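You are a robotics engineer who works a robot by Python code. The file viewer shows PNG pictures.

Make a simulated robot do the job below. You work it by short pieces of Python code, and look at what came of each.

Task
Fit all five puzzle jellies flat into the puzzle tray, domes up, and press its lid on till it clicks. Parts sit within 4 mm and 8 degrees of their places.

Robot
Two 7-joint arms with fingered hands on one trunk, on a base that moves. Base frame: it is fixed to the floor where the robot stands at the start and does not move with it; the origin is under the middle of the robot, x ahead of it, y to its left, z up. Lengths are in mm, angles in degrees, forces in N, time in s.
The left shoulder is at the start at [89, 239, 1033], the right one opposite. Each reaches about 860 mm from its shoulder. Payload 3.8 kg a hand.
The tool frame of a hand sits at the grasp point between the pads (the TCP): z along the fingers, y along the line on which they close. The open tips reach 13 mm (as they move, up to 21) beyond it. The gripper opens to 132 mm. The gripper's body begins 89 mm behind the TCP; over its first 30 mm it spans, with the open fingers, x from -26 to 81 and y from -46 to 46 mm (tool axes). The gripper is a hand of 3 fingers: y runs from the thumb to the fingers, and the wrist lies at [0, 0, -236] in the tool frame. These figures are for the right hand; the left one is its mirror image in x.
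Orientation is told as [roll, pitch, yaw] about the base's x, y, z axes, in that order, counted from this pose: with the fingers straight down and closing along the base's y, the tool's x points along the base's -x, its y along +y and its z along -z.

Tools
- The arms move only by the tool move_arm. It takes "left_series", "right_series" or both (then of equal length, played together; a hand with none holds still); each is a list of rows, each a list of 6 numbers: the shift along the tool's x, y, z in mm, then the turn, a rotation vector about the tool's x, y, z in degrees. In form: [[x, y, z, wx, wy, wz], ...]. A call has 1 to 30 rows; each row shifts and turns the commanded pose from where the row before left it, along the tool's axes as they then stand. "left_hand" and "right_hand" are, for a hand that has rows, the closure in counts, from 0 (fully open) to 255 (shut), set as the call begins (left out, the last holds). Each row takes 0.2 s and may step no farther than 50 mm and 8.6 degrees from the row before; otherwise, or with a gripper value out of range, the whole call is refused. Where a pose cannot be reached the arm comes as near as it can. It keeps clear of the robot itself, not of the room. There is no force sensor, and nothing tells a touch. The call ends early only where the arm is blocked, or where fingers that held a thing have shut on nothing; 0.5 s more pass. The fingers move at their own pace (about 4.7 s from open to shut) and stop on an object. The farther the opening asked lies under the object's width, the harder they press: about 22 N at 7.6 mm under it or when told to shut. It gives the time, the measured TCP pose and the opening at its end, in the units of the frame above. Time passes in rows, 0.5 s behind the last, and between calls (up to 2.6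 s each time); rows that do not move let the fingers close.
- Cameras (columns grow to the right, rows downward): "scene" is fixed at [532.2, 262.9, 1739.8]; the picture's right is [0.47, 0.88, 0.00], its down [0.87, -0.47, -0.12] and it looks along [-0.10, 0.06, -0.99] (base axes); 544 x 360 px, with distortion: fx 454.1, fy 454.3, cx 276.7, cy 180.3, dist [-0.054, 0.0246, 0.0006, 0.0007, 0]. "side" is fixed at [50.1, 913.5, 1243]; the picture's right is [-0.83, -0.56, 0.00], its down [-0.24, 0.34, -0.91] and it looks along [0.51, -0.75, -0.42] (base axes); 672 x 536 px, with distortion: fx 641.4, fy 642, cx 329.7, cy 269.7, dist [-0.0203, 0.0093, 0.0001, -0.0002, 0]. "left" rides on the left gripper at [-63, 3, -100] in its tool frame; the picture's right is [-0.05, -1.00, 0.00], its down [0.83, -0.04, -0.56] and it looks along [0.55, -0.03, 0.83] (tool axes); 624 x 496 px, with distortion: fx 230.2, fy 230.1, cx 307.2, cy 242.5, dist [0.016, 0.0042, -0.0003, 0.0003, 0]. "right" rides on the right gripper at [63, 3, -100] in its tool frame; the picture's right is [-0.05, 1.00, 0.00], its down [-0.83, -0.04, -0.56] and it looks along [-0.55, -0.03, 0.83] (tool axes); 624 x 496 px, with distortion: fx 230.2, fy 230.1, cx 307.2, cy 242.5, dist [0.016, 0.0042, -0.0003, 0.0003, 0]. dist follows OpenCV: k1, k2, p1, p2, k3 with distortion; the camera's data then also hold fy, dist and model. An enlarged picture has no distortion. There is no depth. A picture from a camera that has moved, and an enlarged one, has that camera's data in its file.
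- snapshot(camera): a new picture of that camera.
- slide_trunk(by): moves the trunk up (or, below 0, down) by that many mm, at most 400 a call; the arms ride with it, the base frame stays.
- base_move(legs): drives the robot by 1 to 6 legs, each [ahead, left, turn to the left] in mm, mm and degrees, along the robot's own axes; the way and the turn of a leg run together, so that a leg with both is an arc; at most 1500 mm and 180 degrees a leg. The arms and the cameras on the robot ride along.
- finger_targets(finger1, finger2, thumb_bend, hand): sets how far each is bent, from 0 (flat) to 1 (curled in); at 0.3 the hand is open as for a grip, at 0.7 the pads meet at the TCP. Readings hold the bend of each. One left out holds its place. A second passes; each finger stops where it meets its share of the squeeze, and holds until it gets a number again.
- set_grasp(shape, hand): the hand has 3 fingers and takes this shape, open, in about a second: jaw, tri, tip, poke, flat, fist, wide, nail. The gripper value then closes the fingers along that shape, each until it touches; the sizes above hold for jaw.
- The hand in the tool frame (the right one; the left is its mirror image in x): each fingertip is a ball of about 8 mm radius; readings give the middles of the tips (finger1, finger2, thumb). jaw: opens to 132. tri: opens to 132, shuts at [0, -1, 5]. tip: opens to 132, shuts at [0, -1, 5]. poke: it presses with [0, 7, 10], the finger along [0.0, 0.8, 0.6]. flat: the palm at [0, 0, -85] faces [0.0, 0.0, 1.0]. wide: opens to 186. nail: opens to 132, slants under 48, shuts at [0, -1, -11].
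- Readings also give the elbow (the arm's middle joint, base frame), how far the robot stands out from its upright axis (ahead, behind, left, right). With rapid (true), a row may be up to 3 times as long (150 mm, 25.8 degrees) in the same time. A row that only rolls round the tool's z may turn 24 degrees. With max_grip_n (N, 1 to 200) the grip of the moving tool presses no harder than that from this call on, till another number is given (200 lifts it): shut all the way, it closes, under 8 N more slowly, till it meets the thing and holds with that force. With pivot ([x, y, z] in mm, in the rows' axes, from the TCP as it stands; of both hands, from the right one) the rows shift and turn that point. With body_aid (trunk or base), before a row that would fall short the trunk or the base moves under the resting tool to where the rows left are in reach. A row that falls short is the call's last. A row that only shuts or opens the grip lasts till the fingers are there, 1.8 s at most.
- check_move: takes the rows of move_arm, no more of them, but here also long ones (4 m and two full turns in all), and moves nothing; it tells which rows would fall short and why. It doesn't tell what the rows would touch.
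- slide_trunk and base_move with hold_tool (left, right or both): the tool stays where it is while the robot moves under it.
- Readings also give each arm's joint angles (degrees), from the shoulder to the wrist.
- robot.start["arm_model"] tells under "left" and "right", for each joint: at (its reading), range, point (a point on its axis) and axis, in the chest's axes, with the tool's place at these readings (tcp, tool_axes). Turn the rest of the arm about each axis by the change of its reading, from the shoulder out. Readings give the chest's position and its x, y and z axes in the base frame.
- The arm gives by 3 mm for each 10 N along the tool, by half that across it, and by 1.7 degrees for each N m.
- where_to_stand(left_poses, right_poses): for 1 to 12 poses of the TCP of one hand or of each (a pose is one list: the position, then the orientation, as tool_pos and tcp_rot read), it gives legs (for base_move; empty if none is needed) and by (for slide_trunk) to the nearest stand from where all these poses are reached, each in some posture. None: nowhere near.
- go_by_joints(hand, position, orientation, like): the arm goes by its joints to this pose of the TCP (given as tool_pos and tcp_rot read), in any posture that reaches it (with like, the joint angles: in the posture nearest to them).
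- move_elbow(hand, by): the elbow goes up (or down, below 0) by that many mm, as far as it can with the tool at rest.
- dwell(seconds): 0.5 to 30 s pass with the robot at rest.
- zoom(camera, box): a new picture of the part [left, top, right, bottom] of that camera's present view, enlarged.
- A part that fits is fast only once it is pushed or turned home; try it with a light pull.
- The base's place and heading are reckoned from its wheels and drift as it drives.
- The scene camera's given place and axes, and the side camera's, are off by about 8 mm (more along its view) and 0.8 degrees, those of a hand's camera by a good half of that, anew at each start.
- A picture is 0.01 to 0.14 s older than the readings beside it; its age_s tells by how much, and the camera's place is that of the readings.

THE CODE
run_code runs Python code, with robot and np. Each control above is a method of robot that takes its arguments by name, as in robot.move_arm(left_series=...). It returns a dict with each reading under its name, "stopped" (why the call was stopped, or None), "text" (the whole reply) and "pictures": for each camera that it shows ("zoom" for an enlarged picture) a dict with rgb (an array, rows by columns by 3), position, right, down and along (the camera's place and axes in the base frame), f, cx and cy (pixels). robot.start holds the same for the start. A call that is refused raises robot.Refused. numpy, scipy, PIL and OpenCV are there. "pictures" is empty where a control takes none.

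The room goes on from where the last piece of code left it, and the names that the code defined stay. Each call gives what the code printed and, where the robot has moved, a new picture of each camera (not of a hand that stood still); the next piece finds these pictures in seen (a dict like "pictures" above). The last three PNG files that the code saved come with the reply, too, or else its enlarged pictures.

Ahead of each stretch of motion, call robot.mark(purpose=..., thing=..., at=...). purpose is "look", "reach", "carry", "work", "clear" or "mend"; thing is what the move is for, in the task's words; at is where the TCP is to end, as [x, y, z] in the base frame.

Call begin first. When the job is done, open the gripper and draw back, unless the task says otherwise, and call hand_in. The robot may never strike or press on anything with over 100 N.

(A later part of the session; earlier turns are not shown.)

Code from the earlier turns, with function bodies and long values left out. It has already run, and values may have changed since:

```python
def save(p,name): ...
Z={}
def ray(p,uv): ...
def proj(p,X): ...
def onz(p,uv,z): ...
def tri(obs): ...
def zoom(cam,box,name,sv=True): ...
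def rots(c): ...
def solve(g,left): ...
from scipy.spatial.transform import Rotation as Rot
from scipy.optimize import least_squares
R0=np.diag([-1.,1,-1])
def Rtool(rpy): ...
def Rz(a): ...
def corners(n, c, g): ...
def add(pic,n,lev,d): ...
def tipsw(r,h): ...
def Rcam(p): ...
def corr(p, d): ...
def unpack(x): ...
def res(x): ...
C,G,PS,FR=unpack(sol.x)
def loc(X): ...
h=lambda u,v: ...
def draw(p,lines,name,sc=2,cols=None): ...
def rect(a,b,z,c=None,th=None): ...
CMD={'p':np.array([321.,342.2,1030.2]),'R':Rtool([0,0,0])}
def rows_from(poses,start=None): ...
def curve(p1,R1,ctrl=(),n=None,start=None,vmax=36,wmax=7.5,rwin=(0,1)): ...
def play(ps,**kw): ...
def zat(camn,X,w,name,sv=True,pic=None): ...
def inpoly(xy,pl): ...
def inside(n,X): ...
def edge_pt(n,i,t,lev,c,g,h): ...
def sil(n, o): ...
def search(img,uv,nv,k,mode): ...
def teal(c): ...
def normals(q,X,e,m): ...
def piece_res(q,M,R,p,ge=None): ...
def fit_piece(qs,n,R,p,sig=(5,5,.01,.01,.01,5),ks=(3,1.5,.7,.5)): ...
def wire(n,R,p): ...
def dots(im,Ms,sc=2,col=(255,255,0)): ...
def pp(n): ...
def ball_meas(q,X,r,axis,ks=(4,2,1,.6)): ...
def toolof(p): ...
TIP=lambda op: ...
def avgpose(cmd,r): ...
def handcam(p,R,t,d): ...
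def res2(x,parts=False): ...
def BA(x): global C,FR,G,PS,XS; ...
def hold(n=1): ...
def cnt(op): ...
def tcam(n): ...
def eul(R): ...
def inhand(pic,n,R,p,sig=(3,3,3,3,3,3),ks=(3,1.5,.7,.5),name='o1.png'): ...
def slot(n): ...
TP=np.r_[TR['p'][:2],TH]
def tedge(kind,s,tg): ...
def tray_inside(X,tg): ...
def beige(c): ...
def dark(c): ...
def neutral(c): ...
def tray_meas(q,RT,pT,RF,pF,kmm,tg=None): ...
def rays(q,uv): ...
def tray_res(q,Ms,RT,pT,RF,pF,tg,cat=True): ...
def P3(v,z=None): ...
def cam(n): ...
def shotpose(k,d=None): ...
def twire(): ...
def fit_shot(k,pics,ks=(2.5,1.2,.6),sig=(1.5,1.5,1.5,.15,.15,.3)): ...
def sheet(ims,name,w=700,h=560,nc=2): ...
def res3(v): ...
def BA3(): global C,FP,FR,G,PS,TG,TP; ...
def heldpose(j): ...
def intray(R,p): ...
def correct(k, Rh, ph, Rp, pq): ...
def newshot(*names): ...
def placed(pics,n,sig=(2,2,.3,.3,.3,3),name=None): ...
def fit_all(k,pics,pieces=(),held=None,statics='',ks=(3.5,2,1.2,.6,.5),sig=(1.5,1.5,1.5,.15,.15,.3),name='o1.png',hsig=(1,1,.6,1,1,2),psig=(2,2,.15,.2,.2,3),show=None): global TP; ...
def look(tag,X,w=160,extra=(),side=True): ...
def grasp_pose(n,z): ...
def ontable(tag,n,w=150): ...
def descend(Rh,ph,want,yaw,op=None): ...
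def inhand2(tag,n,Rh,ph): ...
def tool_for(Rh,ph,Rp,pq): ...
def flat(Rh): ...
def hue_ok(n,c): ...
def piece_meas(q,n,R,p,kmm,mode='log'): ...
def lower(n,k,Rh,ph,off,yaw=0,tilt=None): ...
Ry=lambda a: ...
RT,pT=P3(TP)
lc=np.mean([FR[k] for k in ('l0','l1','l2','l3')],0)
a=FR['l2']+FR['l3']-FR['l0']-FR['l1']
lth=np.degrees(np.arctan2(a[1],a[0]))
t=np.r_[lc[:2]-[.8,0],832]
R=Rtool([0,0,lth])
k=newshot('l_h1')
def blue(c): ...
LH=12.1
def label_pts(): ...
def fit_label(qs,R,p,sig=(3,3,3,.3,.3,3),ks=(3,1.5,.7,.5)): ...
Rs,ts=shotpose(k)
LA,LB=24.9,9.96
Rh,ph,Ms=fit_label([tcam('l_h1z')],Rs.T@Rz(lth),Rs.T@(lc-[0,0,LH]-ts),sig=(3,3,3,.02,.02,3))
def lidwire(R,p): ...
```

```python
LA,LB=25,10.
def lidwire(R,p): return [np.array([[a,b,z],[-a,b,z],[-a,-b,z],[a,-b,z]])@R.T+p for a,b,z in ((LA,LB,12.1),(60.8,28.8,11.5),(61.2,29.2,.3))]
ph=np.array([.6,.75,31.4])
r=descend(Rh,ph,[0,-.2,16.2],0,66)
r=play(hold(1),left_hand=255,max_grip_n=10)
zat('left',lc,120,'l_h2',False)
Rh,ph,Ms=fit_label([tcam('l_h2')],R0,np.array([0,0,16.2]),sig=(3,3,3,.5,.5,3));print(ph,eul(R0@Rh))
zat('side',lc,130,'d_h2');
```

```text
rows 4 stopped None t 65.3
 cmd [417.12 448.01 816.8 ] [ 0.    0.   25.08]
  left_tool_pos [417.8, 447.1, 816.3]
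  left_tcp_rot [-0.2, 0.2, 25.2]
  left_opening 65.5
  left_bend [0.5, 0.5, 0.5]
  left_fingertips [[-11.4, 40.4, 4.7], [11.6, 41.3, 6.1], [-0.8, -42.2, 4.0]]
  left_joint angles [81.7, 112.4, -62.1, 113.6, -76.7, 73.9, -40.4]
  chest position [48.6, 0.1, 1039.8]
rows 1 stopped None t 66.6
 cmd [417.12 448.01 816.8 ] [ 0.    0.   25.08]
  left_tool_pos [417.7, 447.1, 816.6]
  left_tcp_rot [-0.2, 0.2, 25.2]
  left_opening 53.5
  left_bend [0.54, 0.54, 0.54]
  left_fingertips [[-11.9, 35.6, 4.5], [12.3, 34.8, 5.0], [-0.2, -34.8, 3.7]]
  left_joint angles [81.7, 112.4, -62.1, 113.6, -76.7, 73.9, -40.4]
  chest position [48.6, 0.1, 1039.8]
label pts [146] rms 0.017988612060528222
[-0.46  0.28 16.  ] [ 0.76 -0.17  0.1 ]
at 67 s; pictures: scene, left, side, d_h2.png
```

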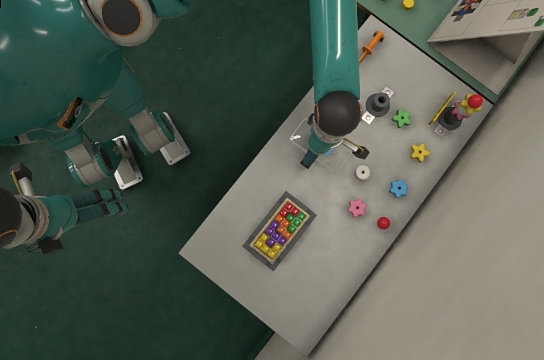

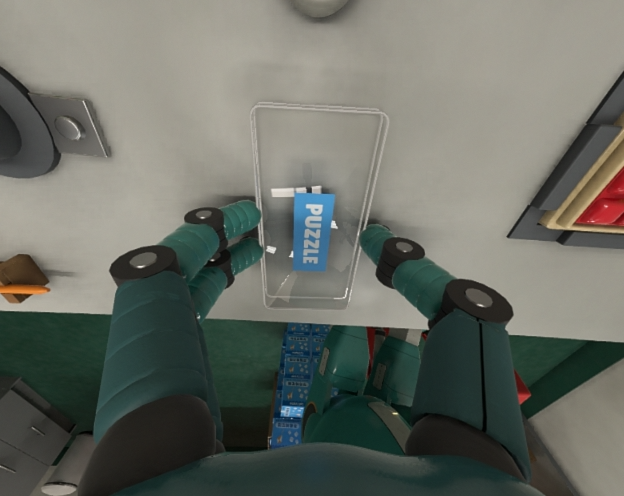

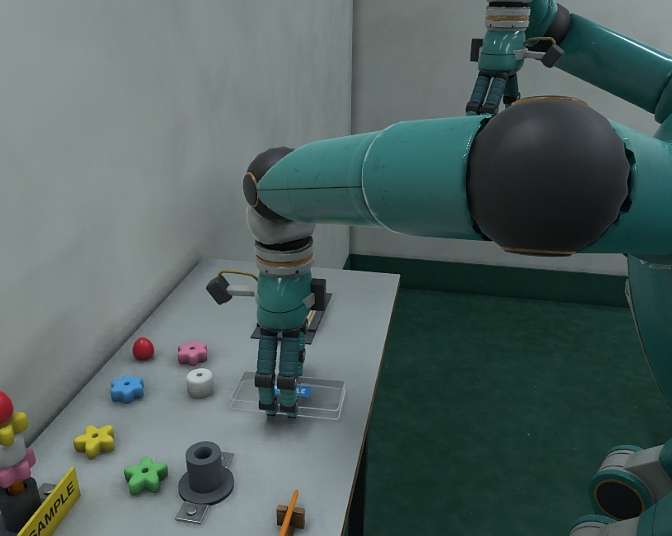

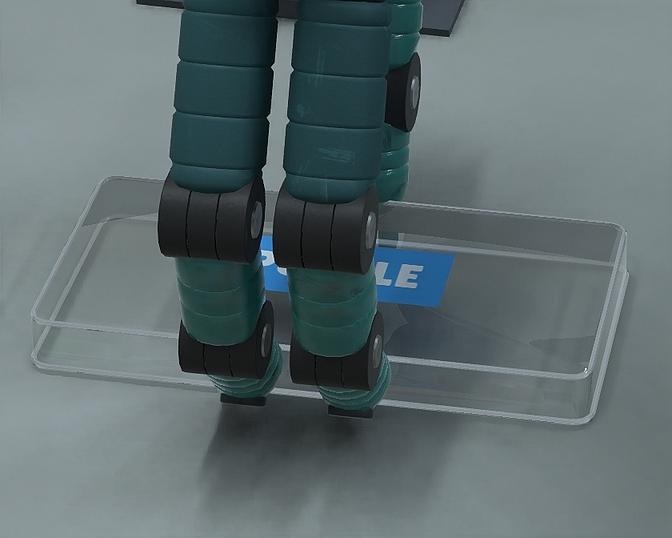

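```python
Rh=flat(Rh)
t,R=tool_for(Rh,ph,Rz(180),np.array([-.7,-.5,20.5]))
robot.mark(purpose='carry',thing='puzzle tray lid',at=list(map(float,t-[0,0,13])))
r=play(curve(t,R,ctrl=[CMD['p']+[0,0,48],CMD['p']+[0,0,58],t+[0,0,38]],vmax=26,wmax=8.2,rwin=(.07,.97)))
RT,pT=P3(TP)
k,nm=look('h3',CMD['p']+CMD['R']@[8,0,8],170,extra=[(pT+RT@[-45,0,8],220)])
zoom('side',[246,296,322,357],'d_h3n',False);zoom('side',[266,266,342,327],'d_h3f',False)
fit_all(k,nm+['d_h3n'],'',name=None)
def lid_now(k,pics,Rh,ph,show):
    Rs,ts=shotpose(k);Rw,pw,Ms=fit_label([cam(n) for n in pics],Rs@Rh,ts+Rs@ph,sig=(3,3,3,2,2,3));Rp,pq=intray(Rw,pw);print('lid in tray',pq,eul(Rp@Rz(180)),'in hand',Rs.T@(pw-ts),eul(R0@Rs.T@Rw))
    if show: sheet([draw(cam(n),twire()+lidwire(Rw,pw),None,cols=[0,1,2,3,5,5,4]) for n in show],'o1.png',780,624)
    return Rs.T@Rw,Rs.T@(pw-ts)
lid_now(k,nm[:1],Rh,ph,None);Rh,ph=lid_now(k,nm[:2],Rh,ph,nm+['d_h3n'])
```

```text
rows 18 stopped None t 70.5
 cmd [533.09 289.   837.47] [  0.     0.   113.22]
  left_tool_pos [534.7, 289.4, 838.0]
  left_tcp_rot [-0.1, -0.1, 113.1]
  left_opening 44.6
  left_bend [0.57, 0.57, 0.57]
  left_fingertips [[-12.2, 30.7, 5.4], [12.2, 29.5, 4.4], [0.1, -30.4, 3.9]]
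  left_joint angles [100.5, 78.5, -62.9, 99.9, -86.0, 91.8, 68.6]
  chest position [48.6, -0.2, 1040.4]
shot [ 1.32  0.06  0.44  0.06  0.03 -0.14] actual-cmd [2.12 0.26 0.7 ] tray in fixture [-0.85 -0.03] 0.01 rms 0.32 639
label pts [40] rms 0.05101735176036191
lid in tray [-1.73 -2.69 21.95] [-7.36  1.56  0.29] in hand [-2.48  4.56 15.26] [ 7.4  -1.44  0.58]
label pts [145, 146] rms 0.05504575409846741
lid in tray [ 0.51  5.08 17.52] [-8.62 -1.15  0.06] in hand [-0.26 -3.22 19.69] [8.66 1.27 0.35]
at 71 s; pictures: scene, left, side, o1.png
```

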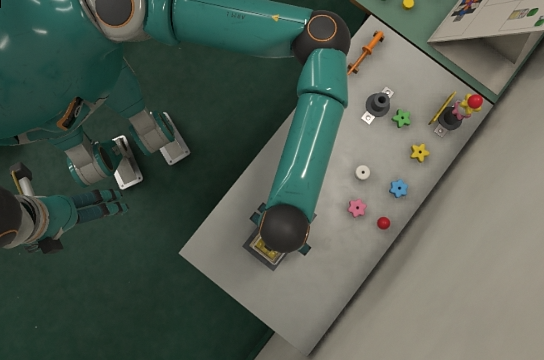

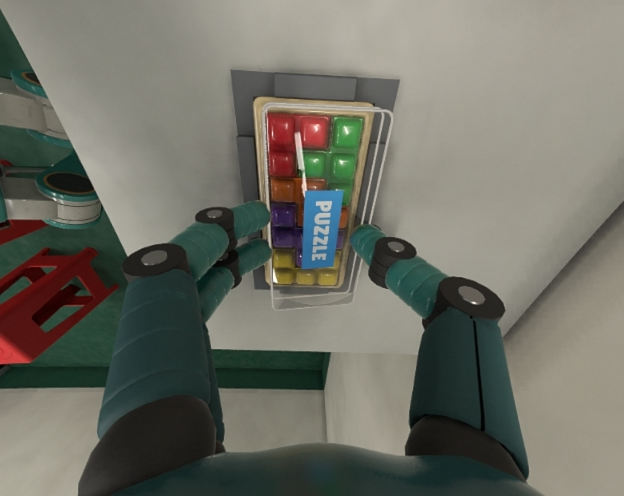

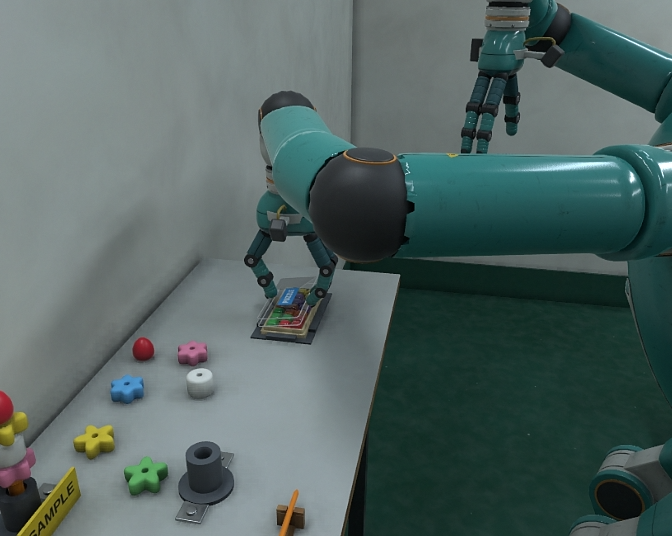

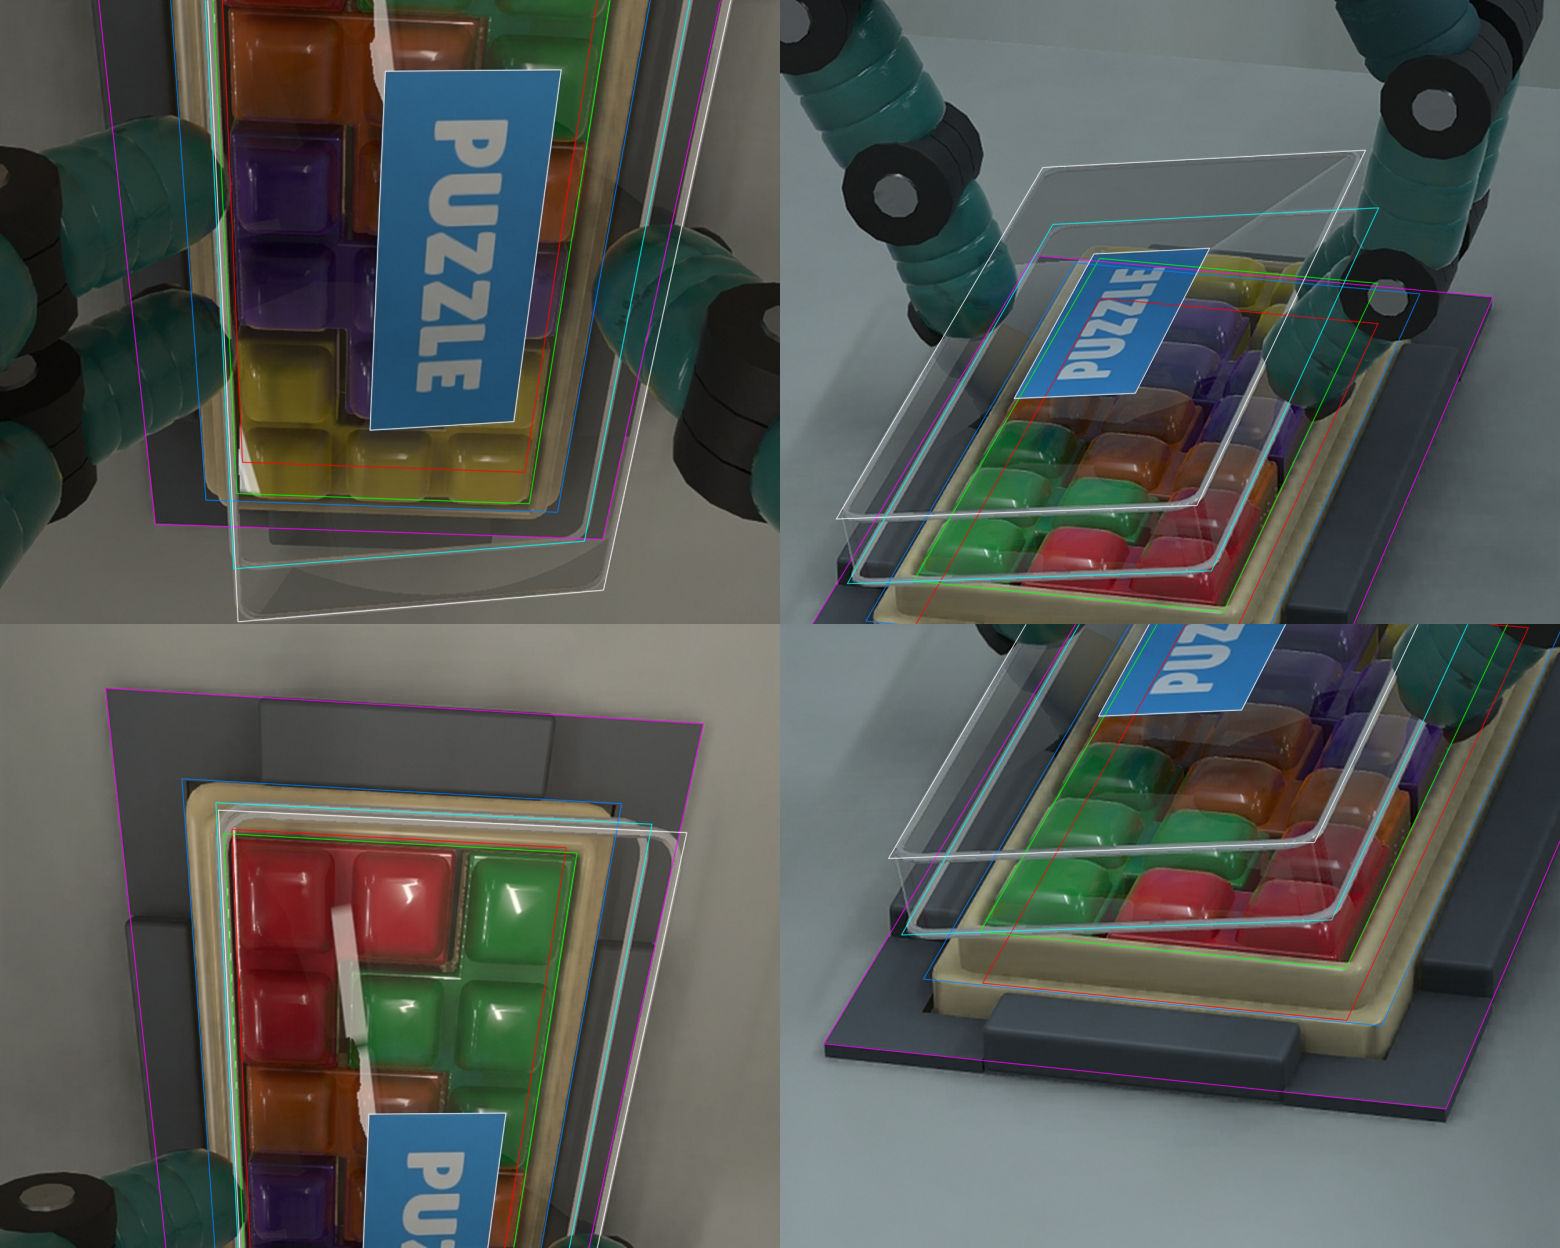

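```python
print(r['text']);s=robot.snapshot(camera='left');print(s['text'])
zoom('side',[255,275,305,315],'d_h4a',False);zoom('side',[290,282,340,322],'d_h4b',False);zoom('left',[320,195,424,278],'l_h4a',False);zoom('left',[210,190,314,273],'l_h4b',False)
sheet([Z[n]['rgb'] for n in ('d_h4a','d_h4b','l_h4a','l_h4b')],'o1.png',780,624)
for L in lidwire(*intray(shotpose(k)[0]@Rh,shotpose(k)[1]+shotpose(k)[0]@ph))[1:]: print(L)
print((shotpose(k)[1]+TIP(44.6)@shotpose(k)[0].T-pT)@RT)
```

```text
t: 70.5
left_tool_pos: [534.7, 289.4, 838.0]
left_tcp_rot: [-0.1, -0.1, 113.1]
left_opening: 44.6
left_shape: jaw
left_bend: [0.57, 0.57, 0.57]
left_fingertips: [[-12.2, 30.7, 5.4], [12.2, 29.5, 4.4], [0.1, -30.4, 3.9]]
left_joint angles: [100.5, 78.5, -62.9, 99.9, -86.0, 91.8, 68.6]
left_elbow: [306.6, 481.8, 1065.1]
right_tool_pos: [372.2, 5.4, 1022.7]
right_tcp_rot: [0.2, 0.1, 0.0]
right_opening: 131.9
right_shape: jaw
right_bend: [0.3, 0.3, 0.3]
right_fingertips: [[11.2, 74.4, 5.4], [-12.8, 73.6, 4.9], [-0.5, -74.2, 3.3]]
right_joint angles: [131.5, 40.8, -54.5, 106.3, 113.2, -109.1, 11.8]
right_elbow: [398.2, -271.7, 1151.5]
left joints allow a turn about the tool's z of: [240.0, -100.0]
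trunk travel left (down, up): [-341.0, 140.0]
robot x, y, heading: [0.1, -2.0, 0.0]
stands out: [603.0, 280.0, 549.0, 335.0]
chest position: [48.6, -0.2, 1040.4]
chest axes: [[0.8684, 0.0, -0.4959], [0.0, 1.0, 0.0], [0.4959, 0.0, 0.8684]]
taken
[[-60.56 -21.74  31.98]
 [ 61.02 -21.6   34.42]
 [ 61.13  35.35  25.79]
 [-60.45  35.21  23.36]]
[[-60.74 -23.81  20.96]
 [ 61.64 -23.67  23.41]
 [ 61.75  34.07  14.67]
 [-60.62  33.93  12.22]]
[[-11.8  -28.4   32.31]
 [ 12.2  -28.53  32.25]
 [  0.52  32.83  33.13]]
at 71 s; pictures: o1.png
```

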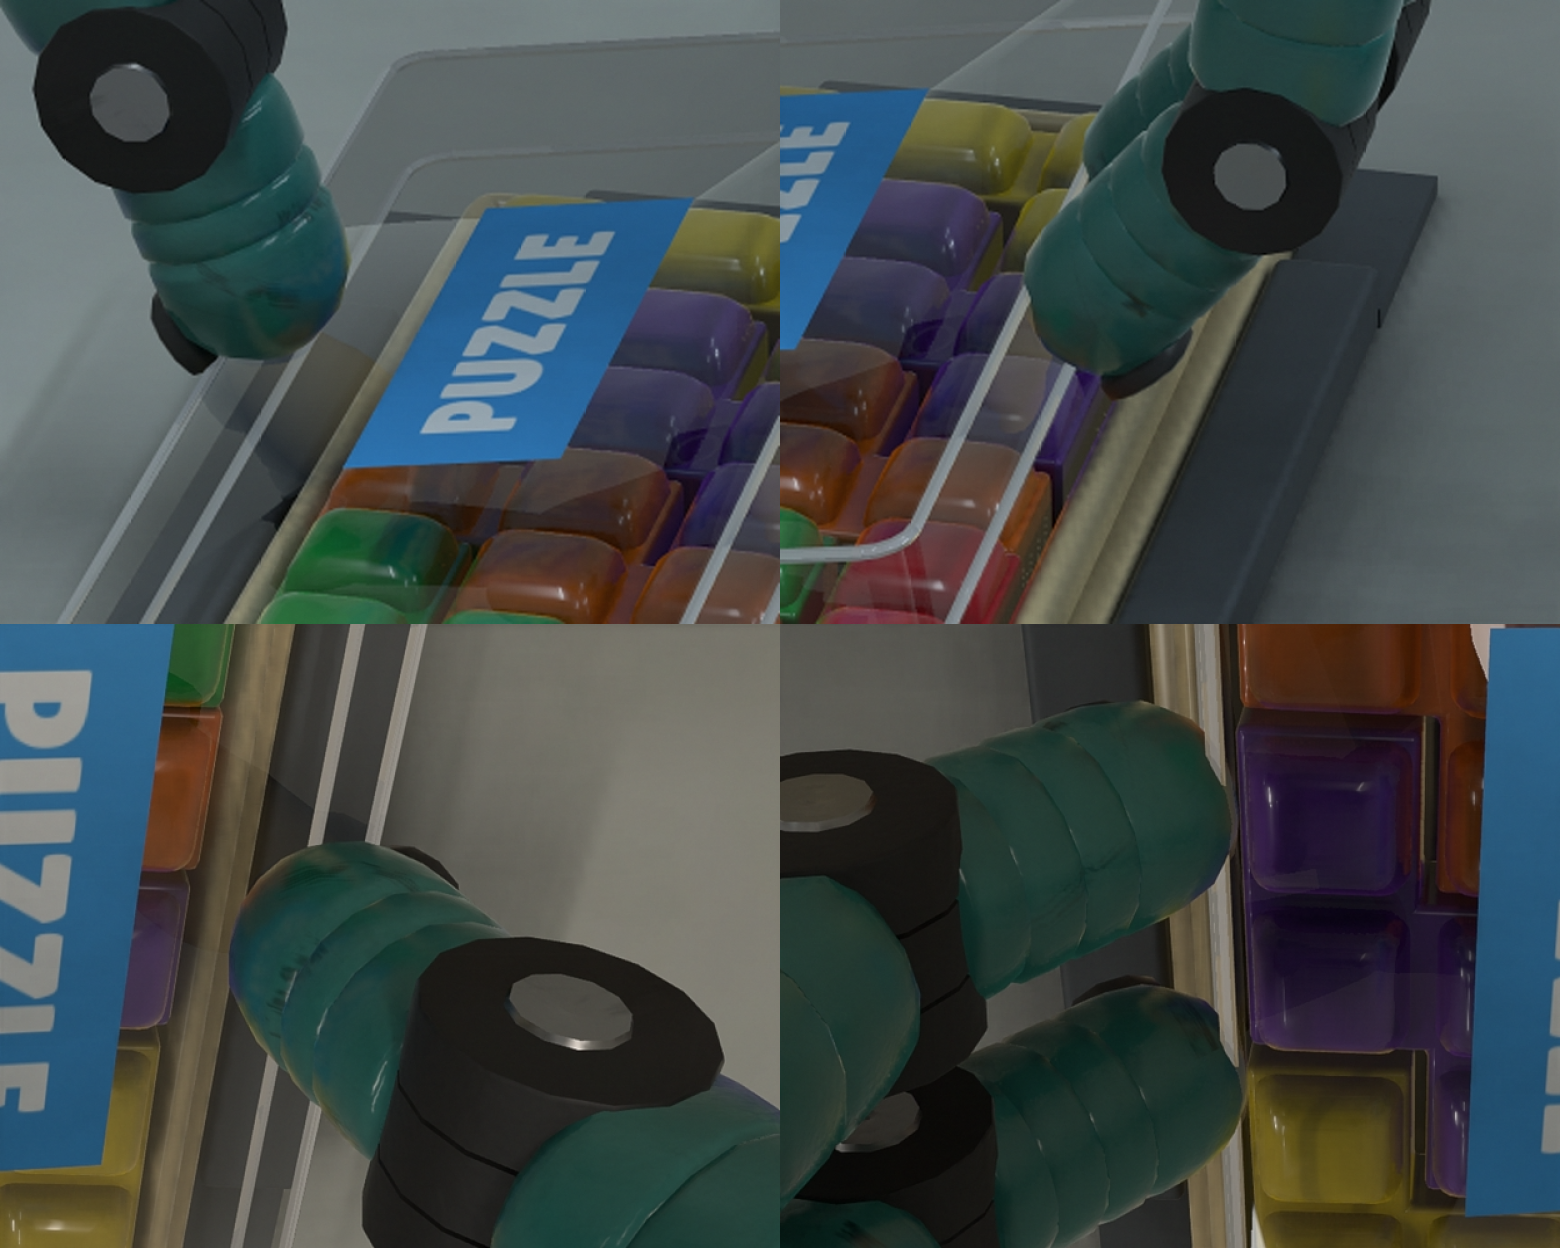

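```python
t,R=correct(k,Rh,ph,Rz(180),np.array([0,.3,16.]));print(t,eul(R@R0))
robot.mark(purpose='mend',thing='puzzle tray lid',at=list(map(float,t)))
r=play(curve(t,R,ctrl=[t+[0,0,4]],n=4,vmax=5))
k,nm=look('h5',CMD['p']+CMD['R']@[8,0,8],170,extra=[(pT+RT@[-45,0,8],220)])
zoom('side',[246,296,322,357],'d_h5n',False)
fit_all(k,nm+['d_h5n'],'',name=None);Rh,ph=lid_now(k,nm[:2],Rh,ph,nm+['d_h5n'])
```

```text
[525.97 286.07 835.23] [ -8.61  -1.16 113.33]
rows 4 stopped None t 71.6
 cmd [525.97 286.07 835.23] [ -8.61  -1.16 113.33]
  left_tool_pos [526.7, 286.0, 834.7]
  left_tcp_rot [-8.7, -1.4, 113.1]
  left_opening 44.6
  left_bend [0.57, 0.57, 0.57]
  left_fingertips [[-12.2, 30.7, 5.4], [12.2, 29.5, 4.4], [0.1, -30.4, 3.9]]
  left_joint angles [99.9, 80.9, -63.3, 110.1, -94.0, 89.2, 76.5]
  chest position [48.7, -0.2, 1040.4]
shot [ 1.12 -0.44  0.52  0.05  0.07 -0.19] actual-cmd [ 1.48 -0.47  0.25] tray in fixture [-0.82 -0.06] 0.02 rms 0.31 717
label pts [143, 146] rms 0.05787303276559436
lid in tray [ 0.44 -0.48 15.45] [ 0.14 -0.01 -0.15] in hand [-0.2  -3.29 19.79] [8.48 1.33 0.36]
at 72 s; pictures: scene, left, side, o1.png
```

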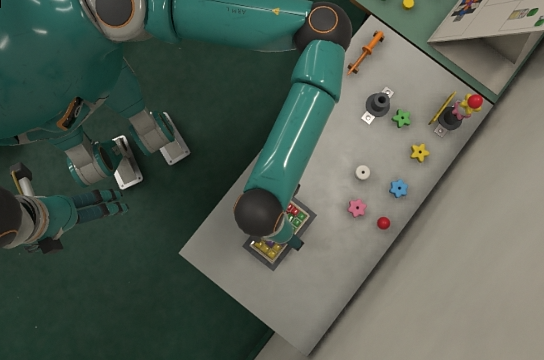

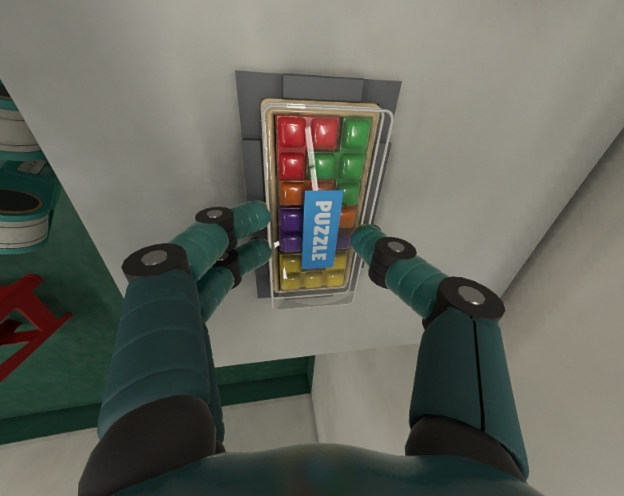

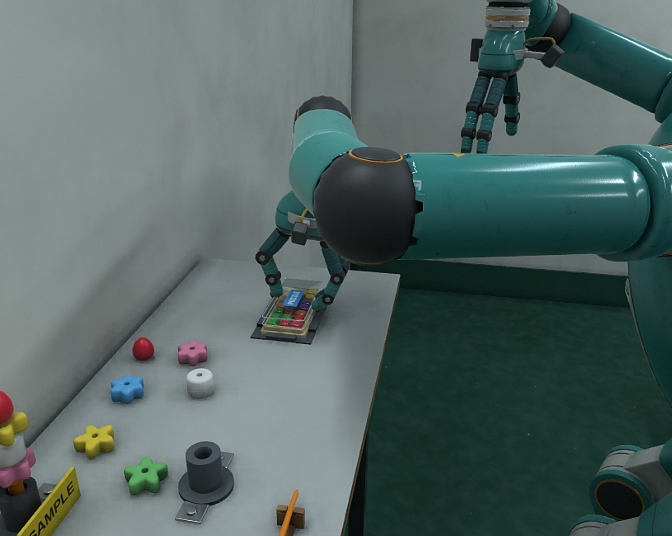

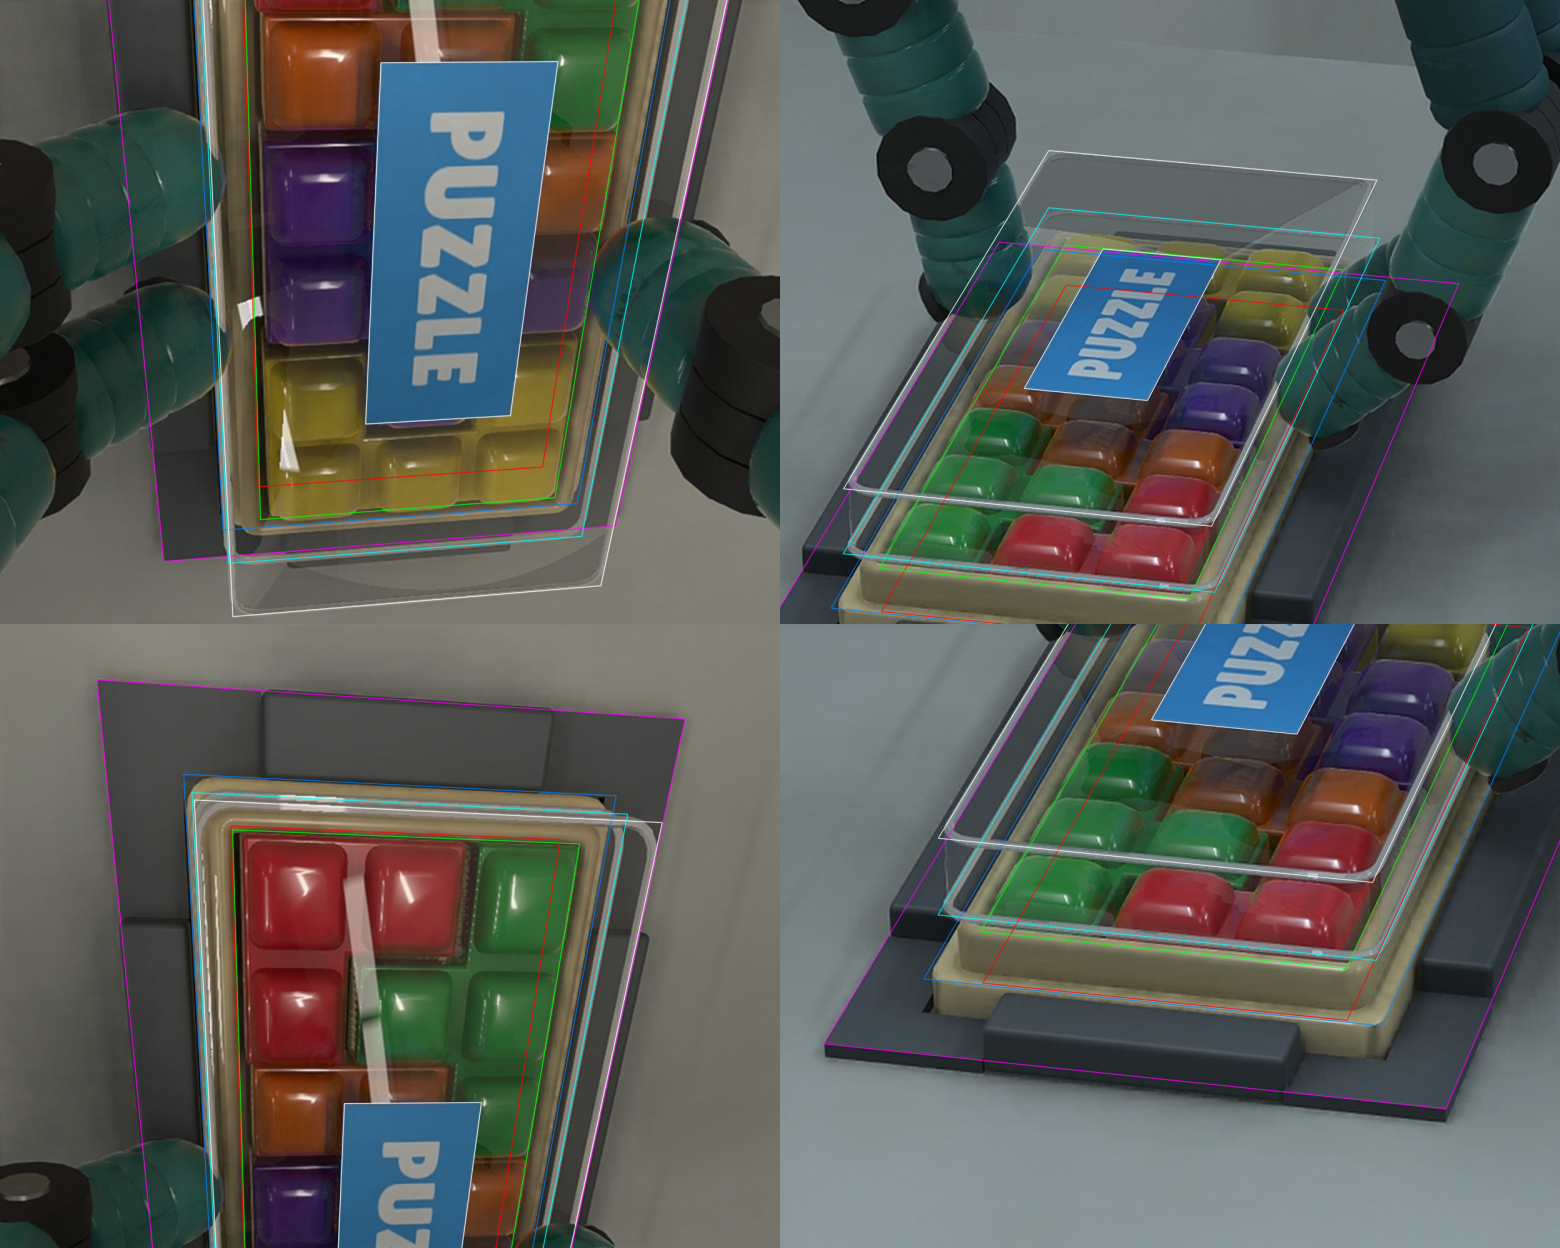

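```python
t,R=correct(k,Rh,ph,Rz(180),np.array([0.1,0,8.5]))
robot.mark(purpose='carry',thing='puzzle tray lid',at=list(map(float,t)))
r=play(curve(t,R,ctrl=[t+[0,0,6.5]],n=4,vmax=3))
def lidcheck(tag):
    global k,Rh,ph
    k,nm=look(tag,CMD['p']+CMD['R']@[8,0,8],170,extra=[(pT+RT@[-45,0,8],220)])
    zoom('side',[246,296,322,357],'d_%sn'%tag,False)
    fit_all(k,nm+['d_%sn'%tag],'',name=None);Rh,ph=lid_now(k,nm[:2],Rh,ph,None)
    sheet([Z[n]['rgb'] for n in nm+['d_%sn'%tag]],'o1.png',780,624)
lidcheck('h6')
```

```text
rows 4 stopped None t 72.7
 cmd [526.33 286.57 828.29] [ -8.48  -1.17 113.47]
  left_tool_pos [527.1, 286.2, 827.8]
  left_tcp_rot [-8.4, -1.3, 113.5]
  left_opening 44.6
  left_bend [0.57, 0.57, 0.57]
  left_fingertips [[-12.2, 30.7, 5.4], [12.2, 29.5, 4.4], [0.1, -30.4, 3.9]]
  left_joint angles [99.2, 80.7, -63.5, 109.9, -94.5, 88.6, 76.9]
  chest position [48.6, -0.2, 1040.4]
shot [ 1.27 -0.06  1.15 -0.02 -0.06 -0.02] actual-cmd [ 1.66 -0.25  0.9 ] tray in fixture [-0.81 -0.1 ] 0.0 rms 0.4 766
label pts [138, 145] rms 0.05113988678019653
lid in tray [-0.1   0.15  9.36] [-0.07 -0.25  0.32] in hand [-0.29 -3.18 19.57] [8.56 1.4  0.37]
at 73 s; pictures: scene, left, side, o1.png
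```

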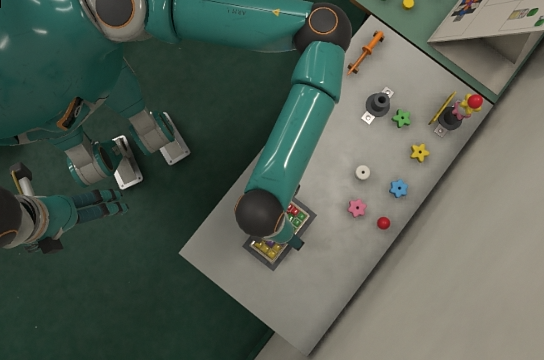

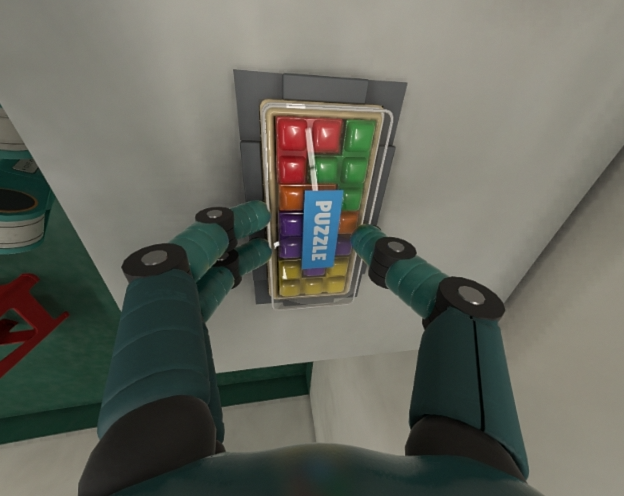

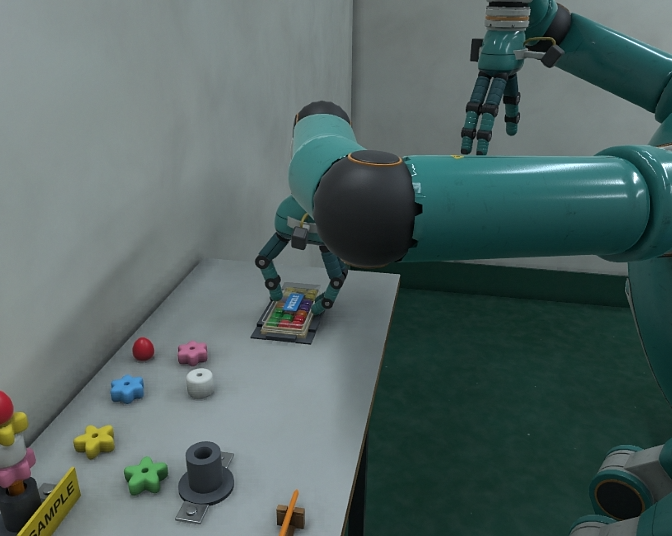

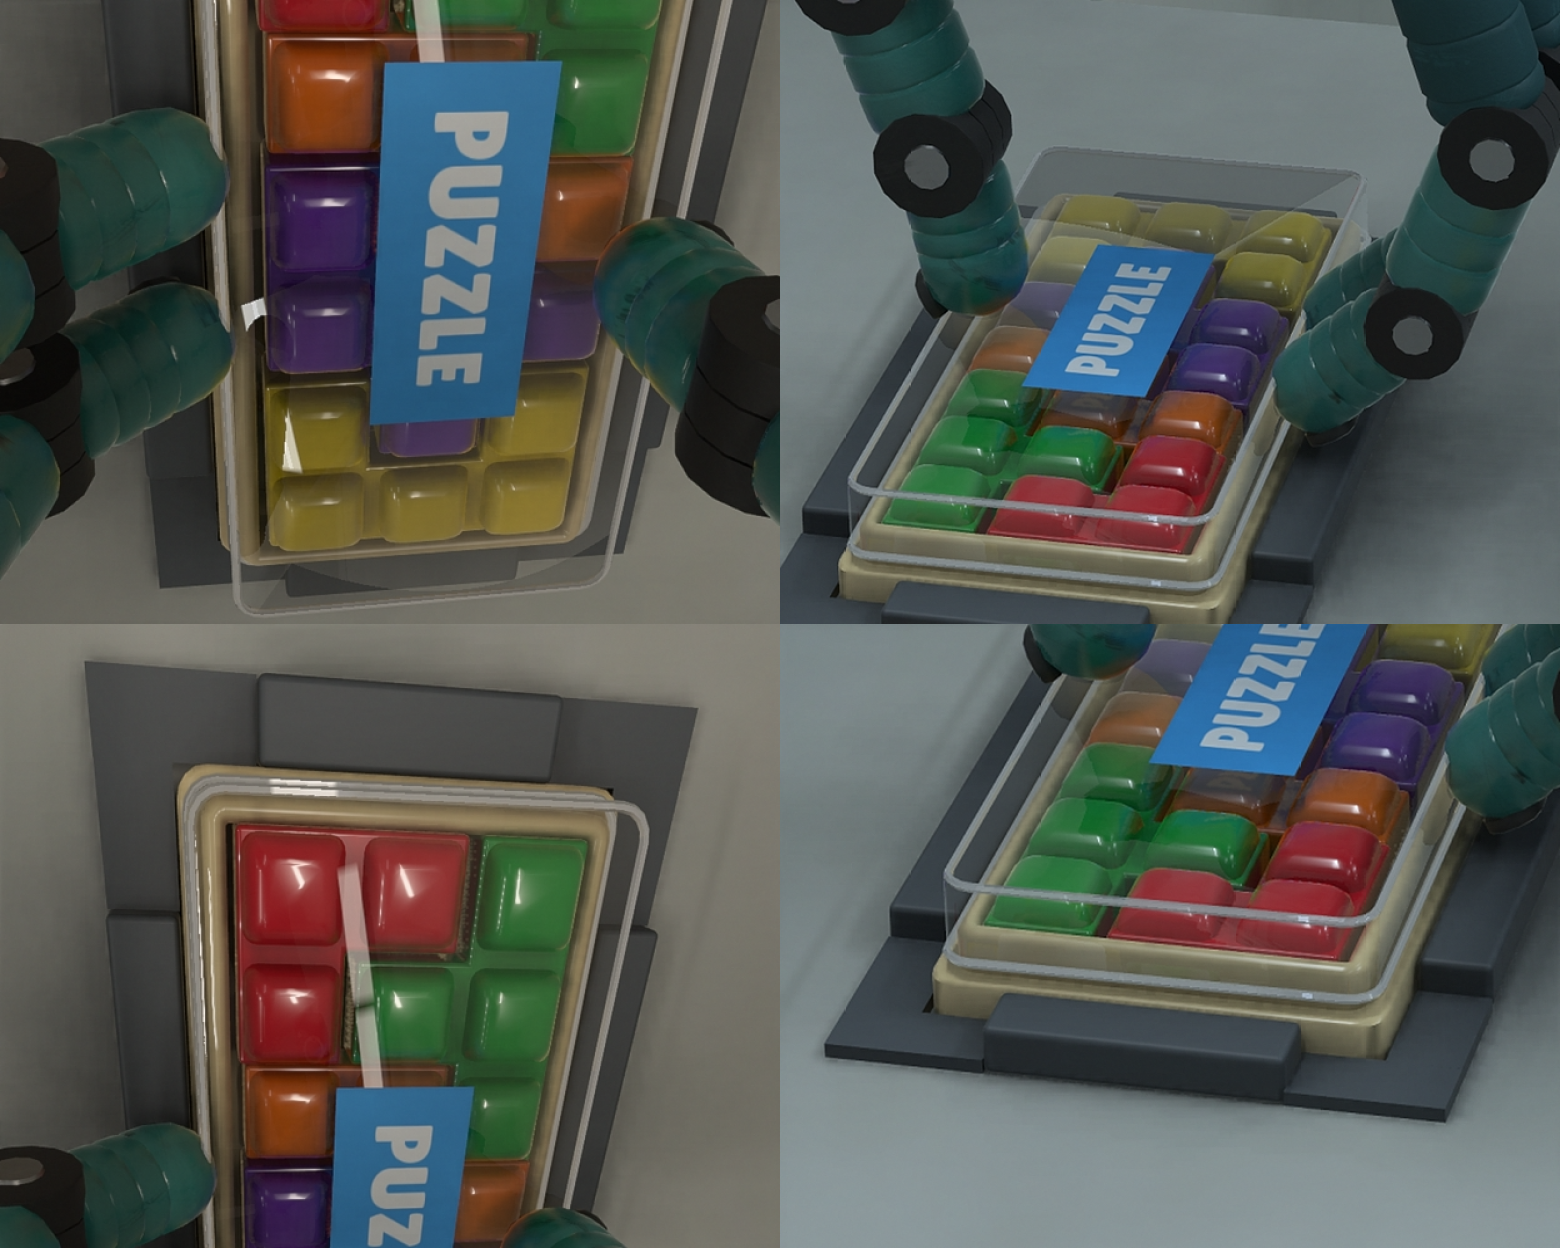

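```python
p0=CMD['p'].copy();R=CMD['R'].copy();pseat=p0.copy()
robot.mark(purpose='work',thing='puzzle tray lid',at=list(map(float,p0-[0,0,6])))
r=play([(p0-[0,0,d],R) for d in (2,4,6)])
lidcheck('h7')
```

```text
rows 3 stopped None t 73.5
 cmd [526.33 286.57 822.29] [ -8.48  -1.17 113.47]
  left_tool_pos [528.1, 285.5, 827.4]
  left_tcp_rot [-8.9, -1.1, 113.6]
  left_opening 43.6
  left_bend [0.57, 0.57, 0.57]
  left_fingertips [[-12.2, 30.7, 5.4], [12.2, 29.5, 4.4], [0.1, -30.4, 3.9]]
  left_joint angles [98.9, 80.8, -63.5, 110.2, -95.0, 88.1, 77.1]
  chest position [48.1, -0.5, 1040.5]
shot [ 0.83  0.16  3.07  0.03 -0.05 -0.03] actual-cmd [ 1.71 -0.37  5.62] tray in fixture [-0.76  0.1 ] 0.13 rms 0.39 696
label pts [138, 143] rms 0.048351633479732495
lid in tray [0.05 0.06 8.16] [ 0.23 -0.11  0.22] in hand [-0.23 -3.21 19.51] [8.52 1.22 0.33]
at 74 s; pictures: scene, side, o1.png
```

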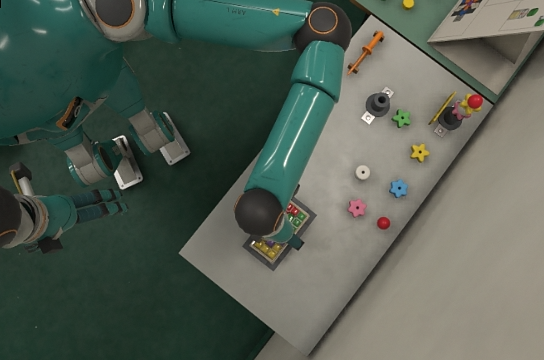

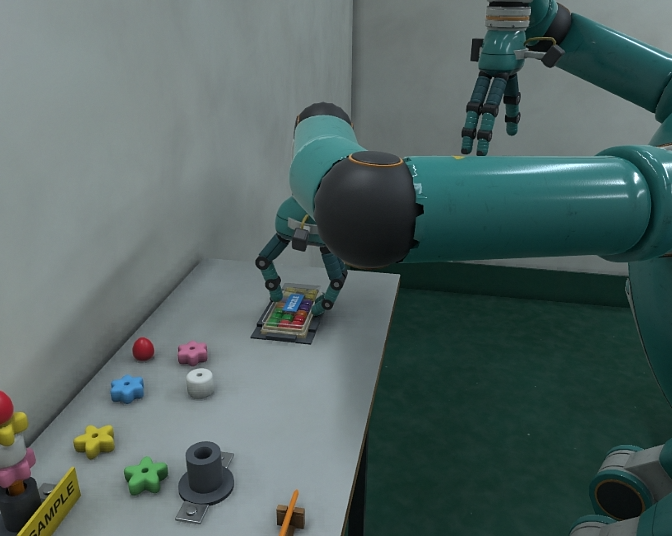

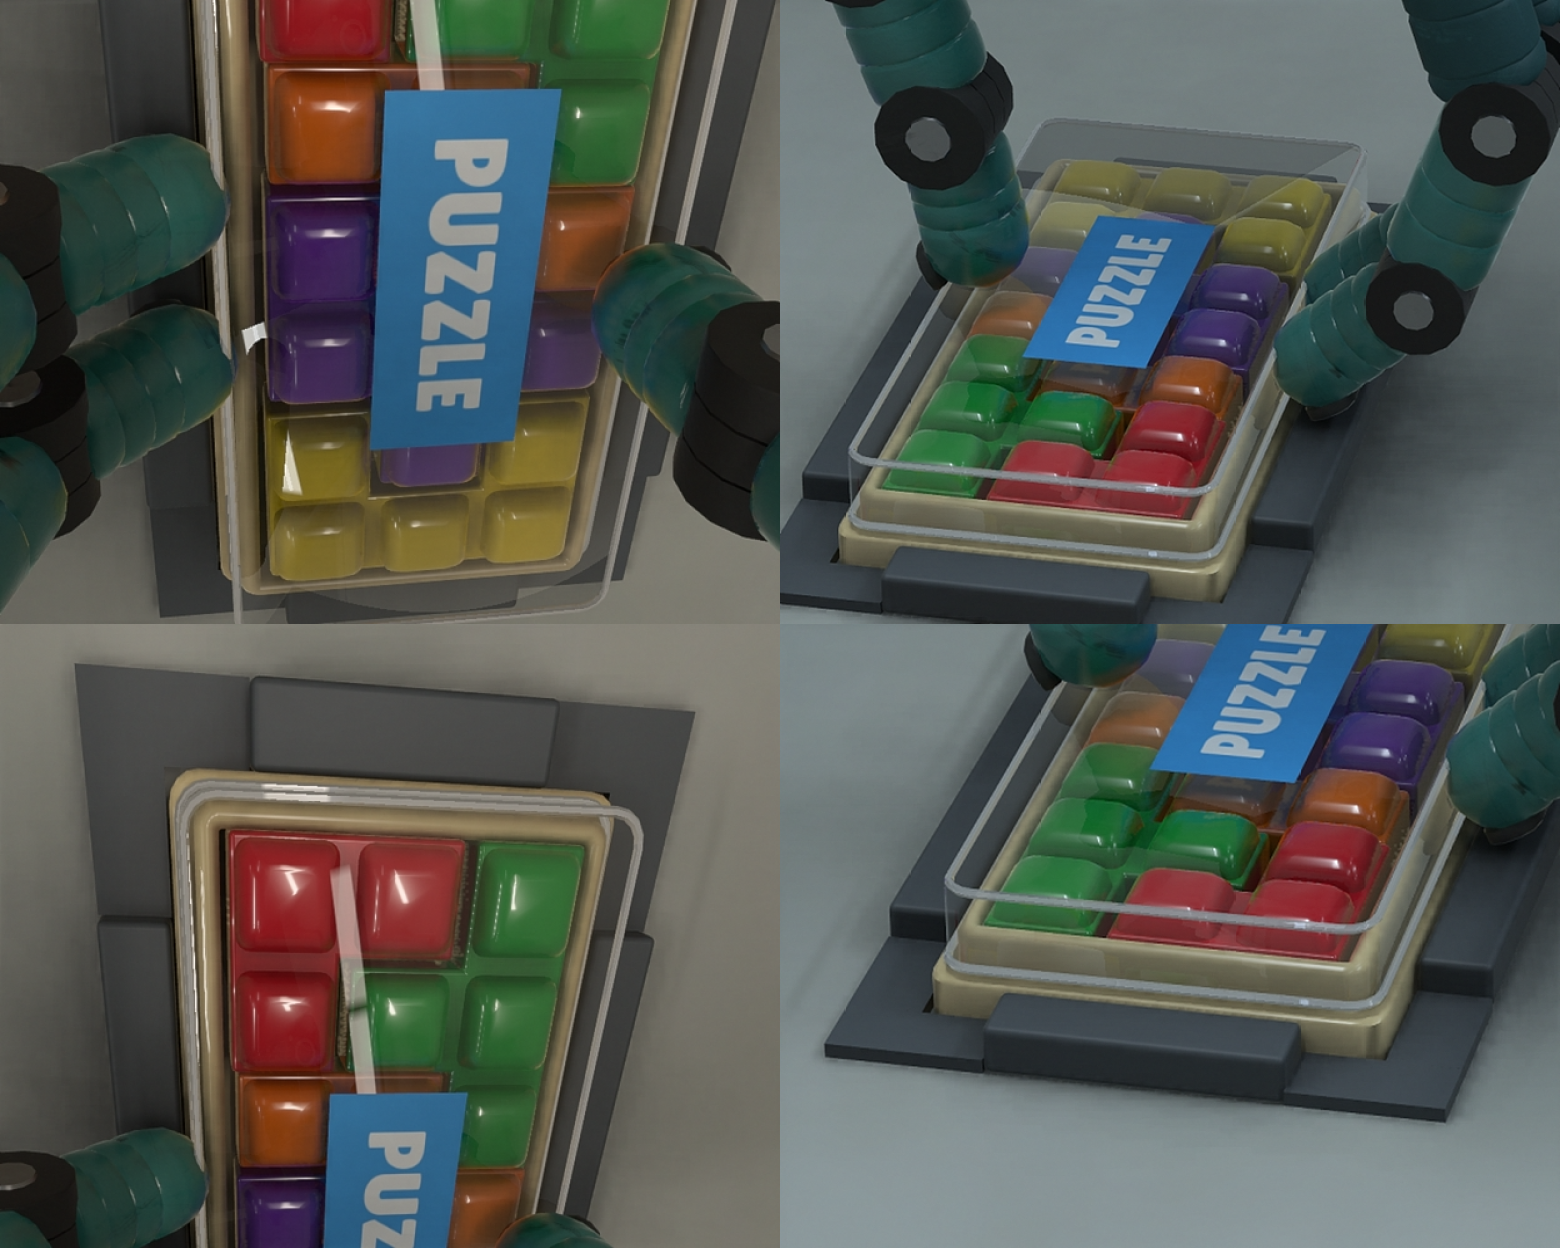

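```python
p0=CMD['p'].copy()
robot.mark(purpose='work',thing='puzzle tray lid',at=list(map(float,p0-[0,0,5])))
r=play([(p0-[0,0,d],R) for d in (2,3.5,5)])
lidcheck('h8')
```

```text
rows 3 stopped None t 74.2
 cmd [526.33 286.57 817.29] [ -8.48  -1.17 113.47]
  left_tool_pos [527.2, 285.6, 825.2]
  left_tcp_rot [-9.0, -0.9, 113.5]
  left_opening 44.0
  left_bend [0.57, 0.57, 0.56]
  left_fingertips [[-12.2, 30.7, 5.4], [12.2, 29.5, 4.4], [0.4, -31.3, 3.5]]
  left_joint angles [98.6, 80.7, -63.4, 110.3, -95.2, 87.8, 77.1]
  chest position [47.5, -1.5, 1040.6]
shot [ 0.93 -0.24  5.23  0.03 -0.21  0.05] actual-cmd [ 1.36 -0.73  9.19] tray in fixture [-0.88 -0.12] 0.1 rms 0.31 727
label pts [140, 141] rms 0.06424348463223903
lid in tray [0.38 0.13 7.01] [ 0.18 -0.15  0.29] in hand [-0.26 -3.5  19.29] [8.76 1.09 0.32]
at 74 s; pictures: scene, side, o1.png
```

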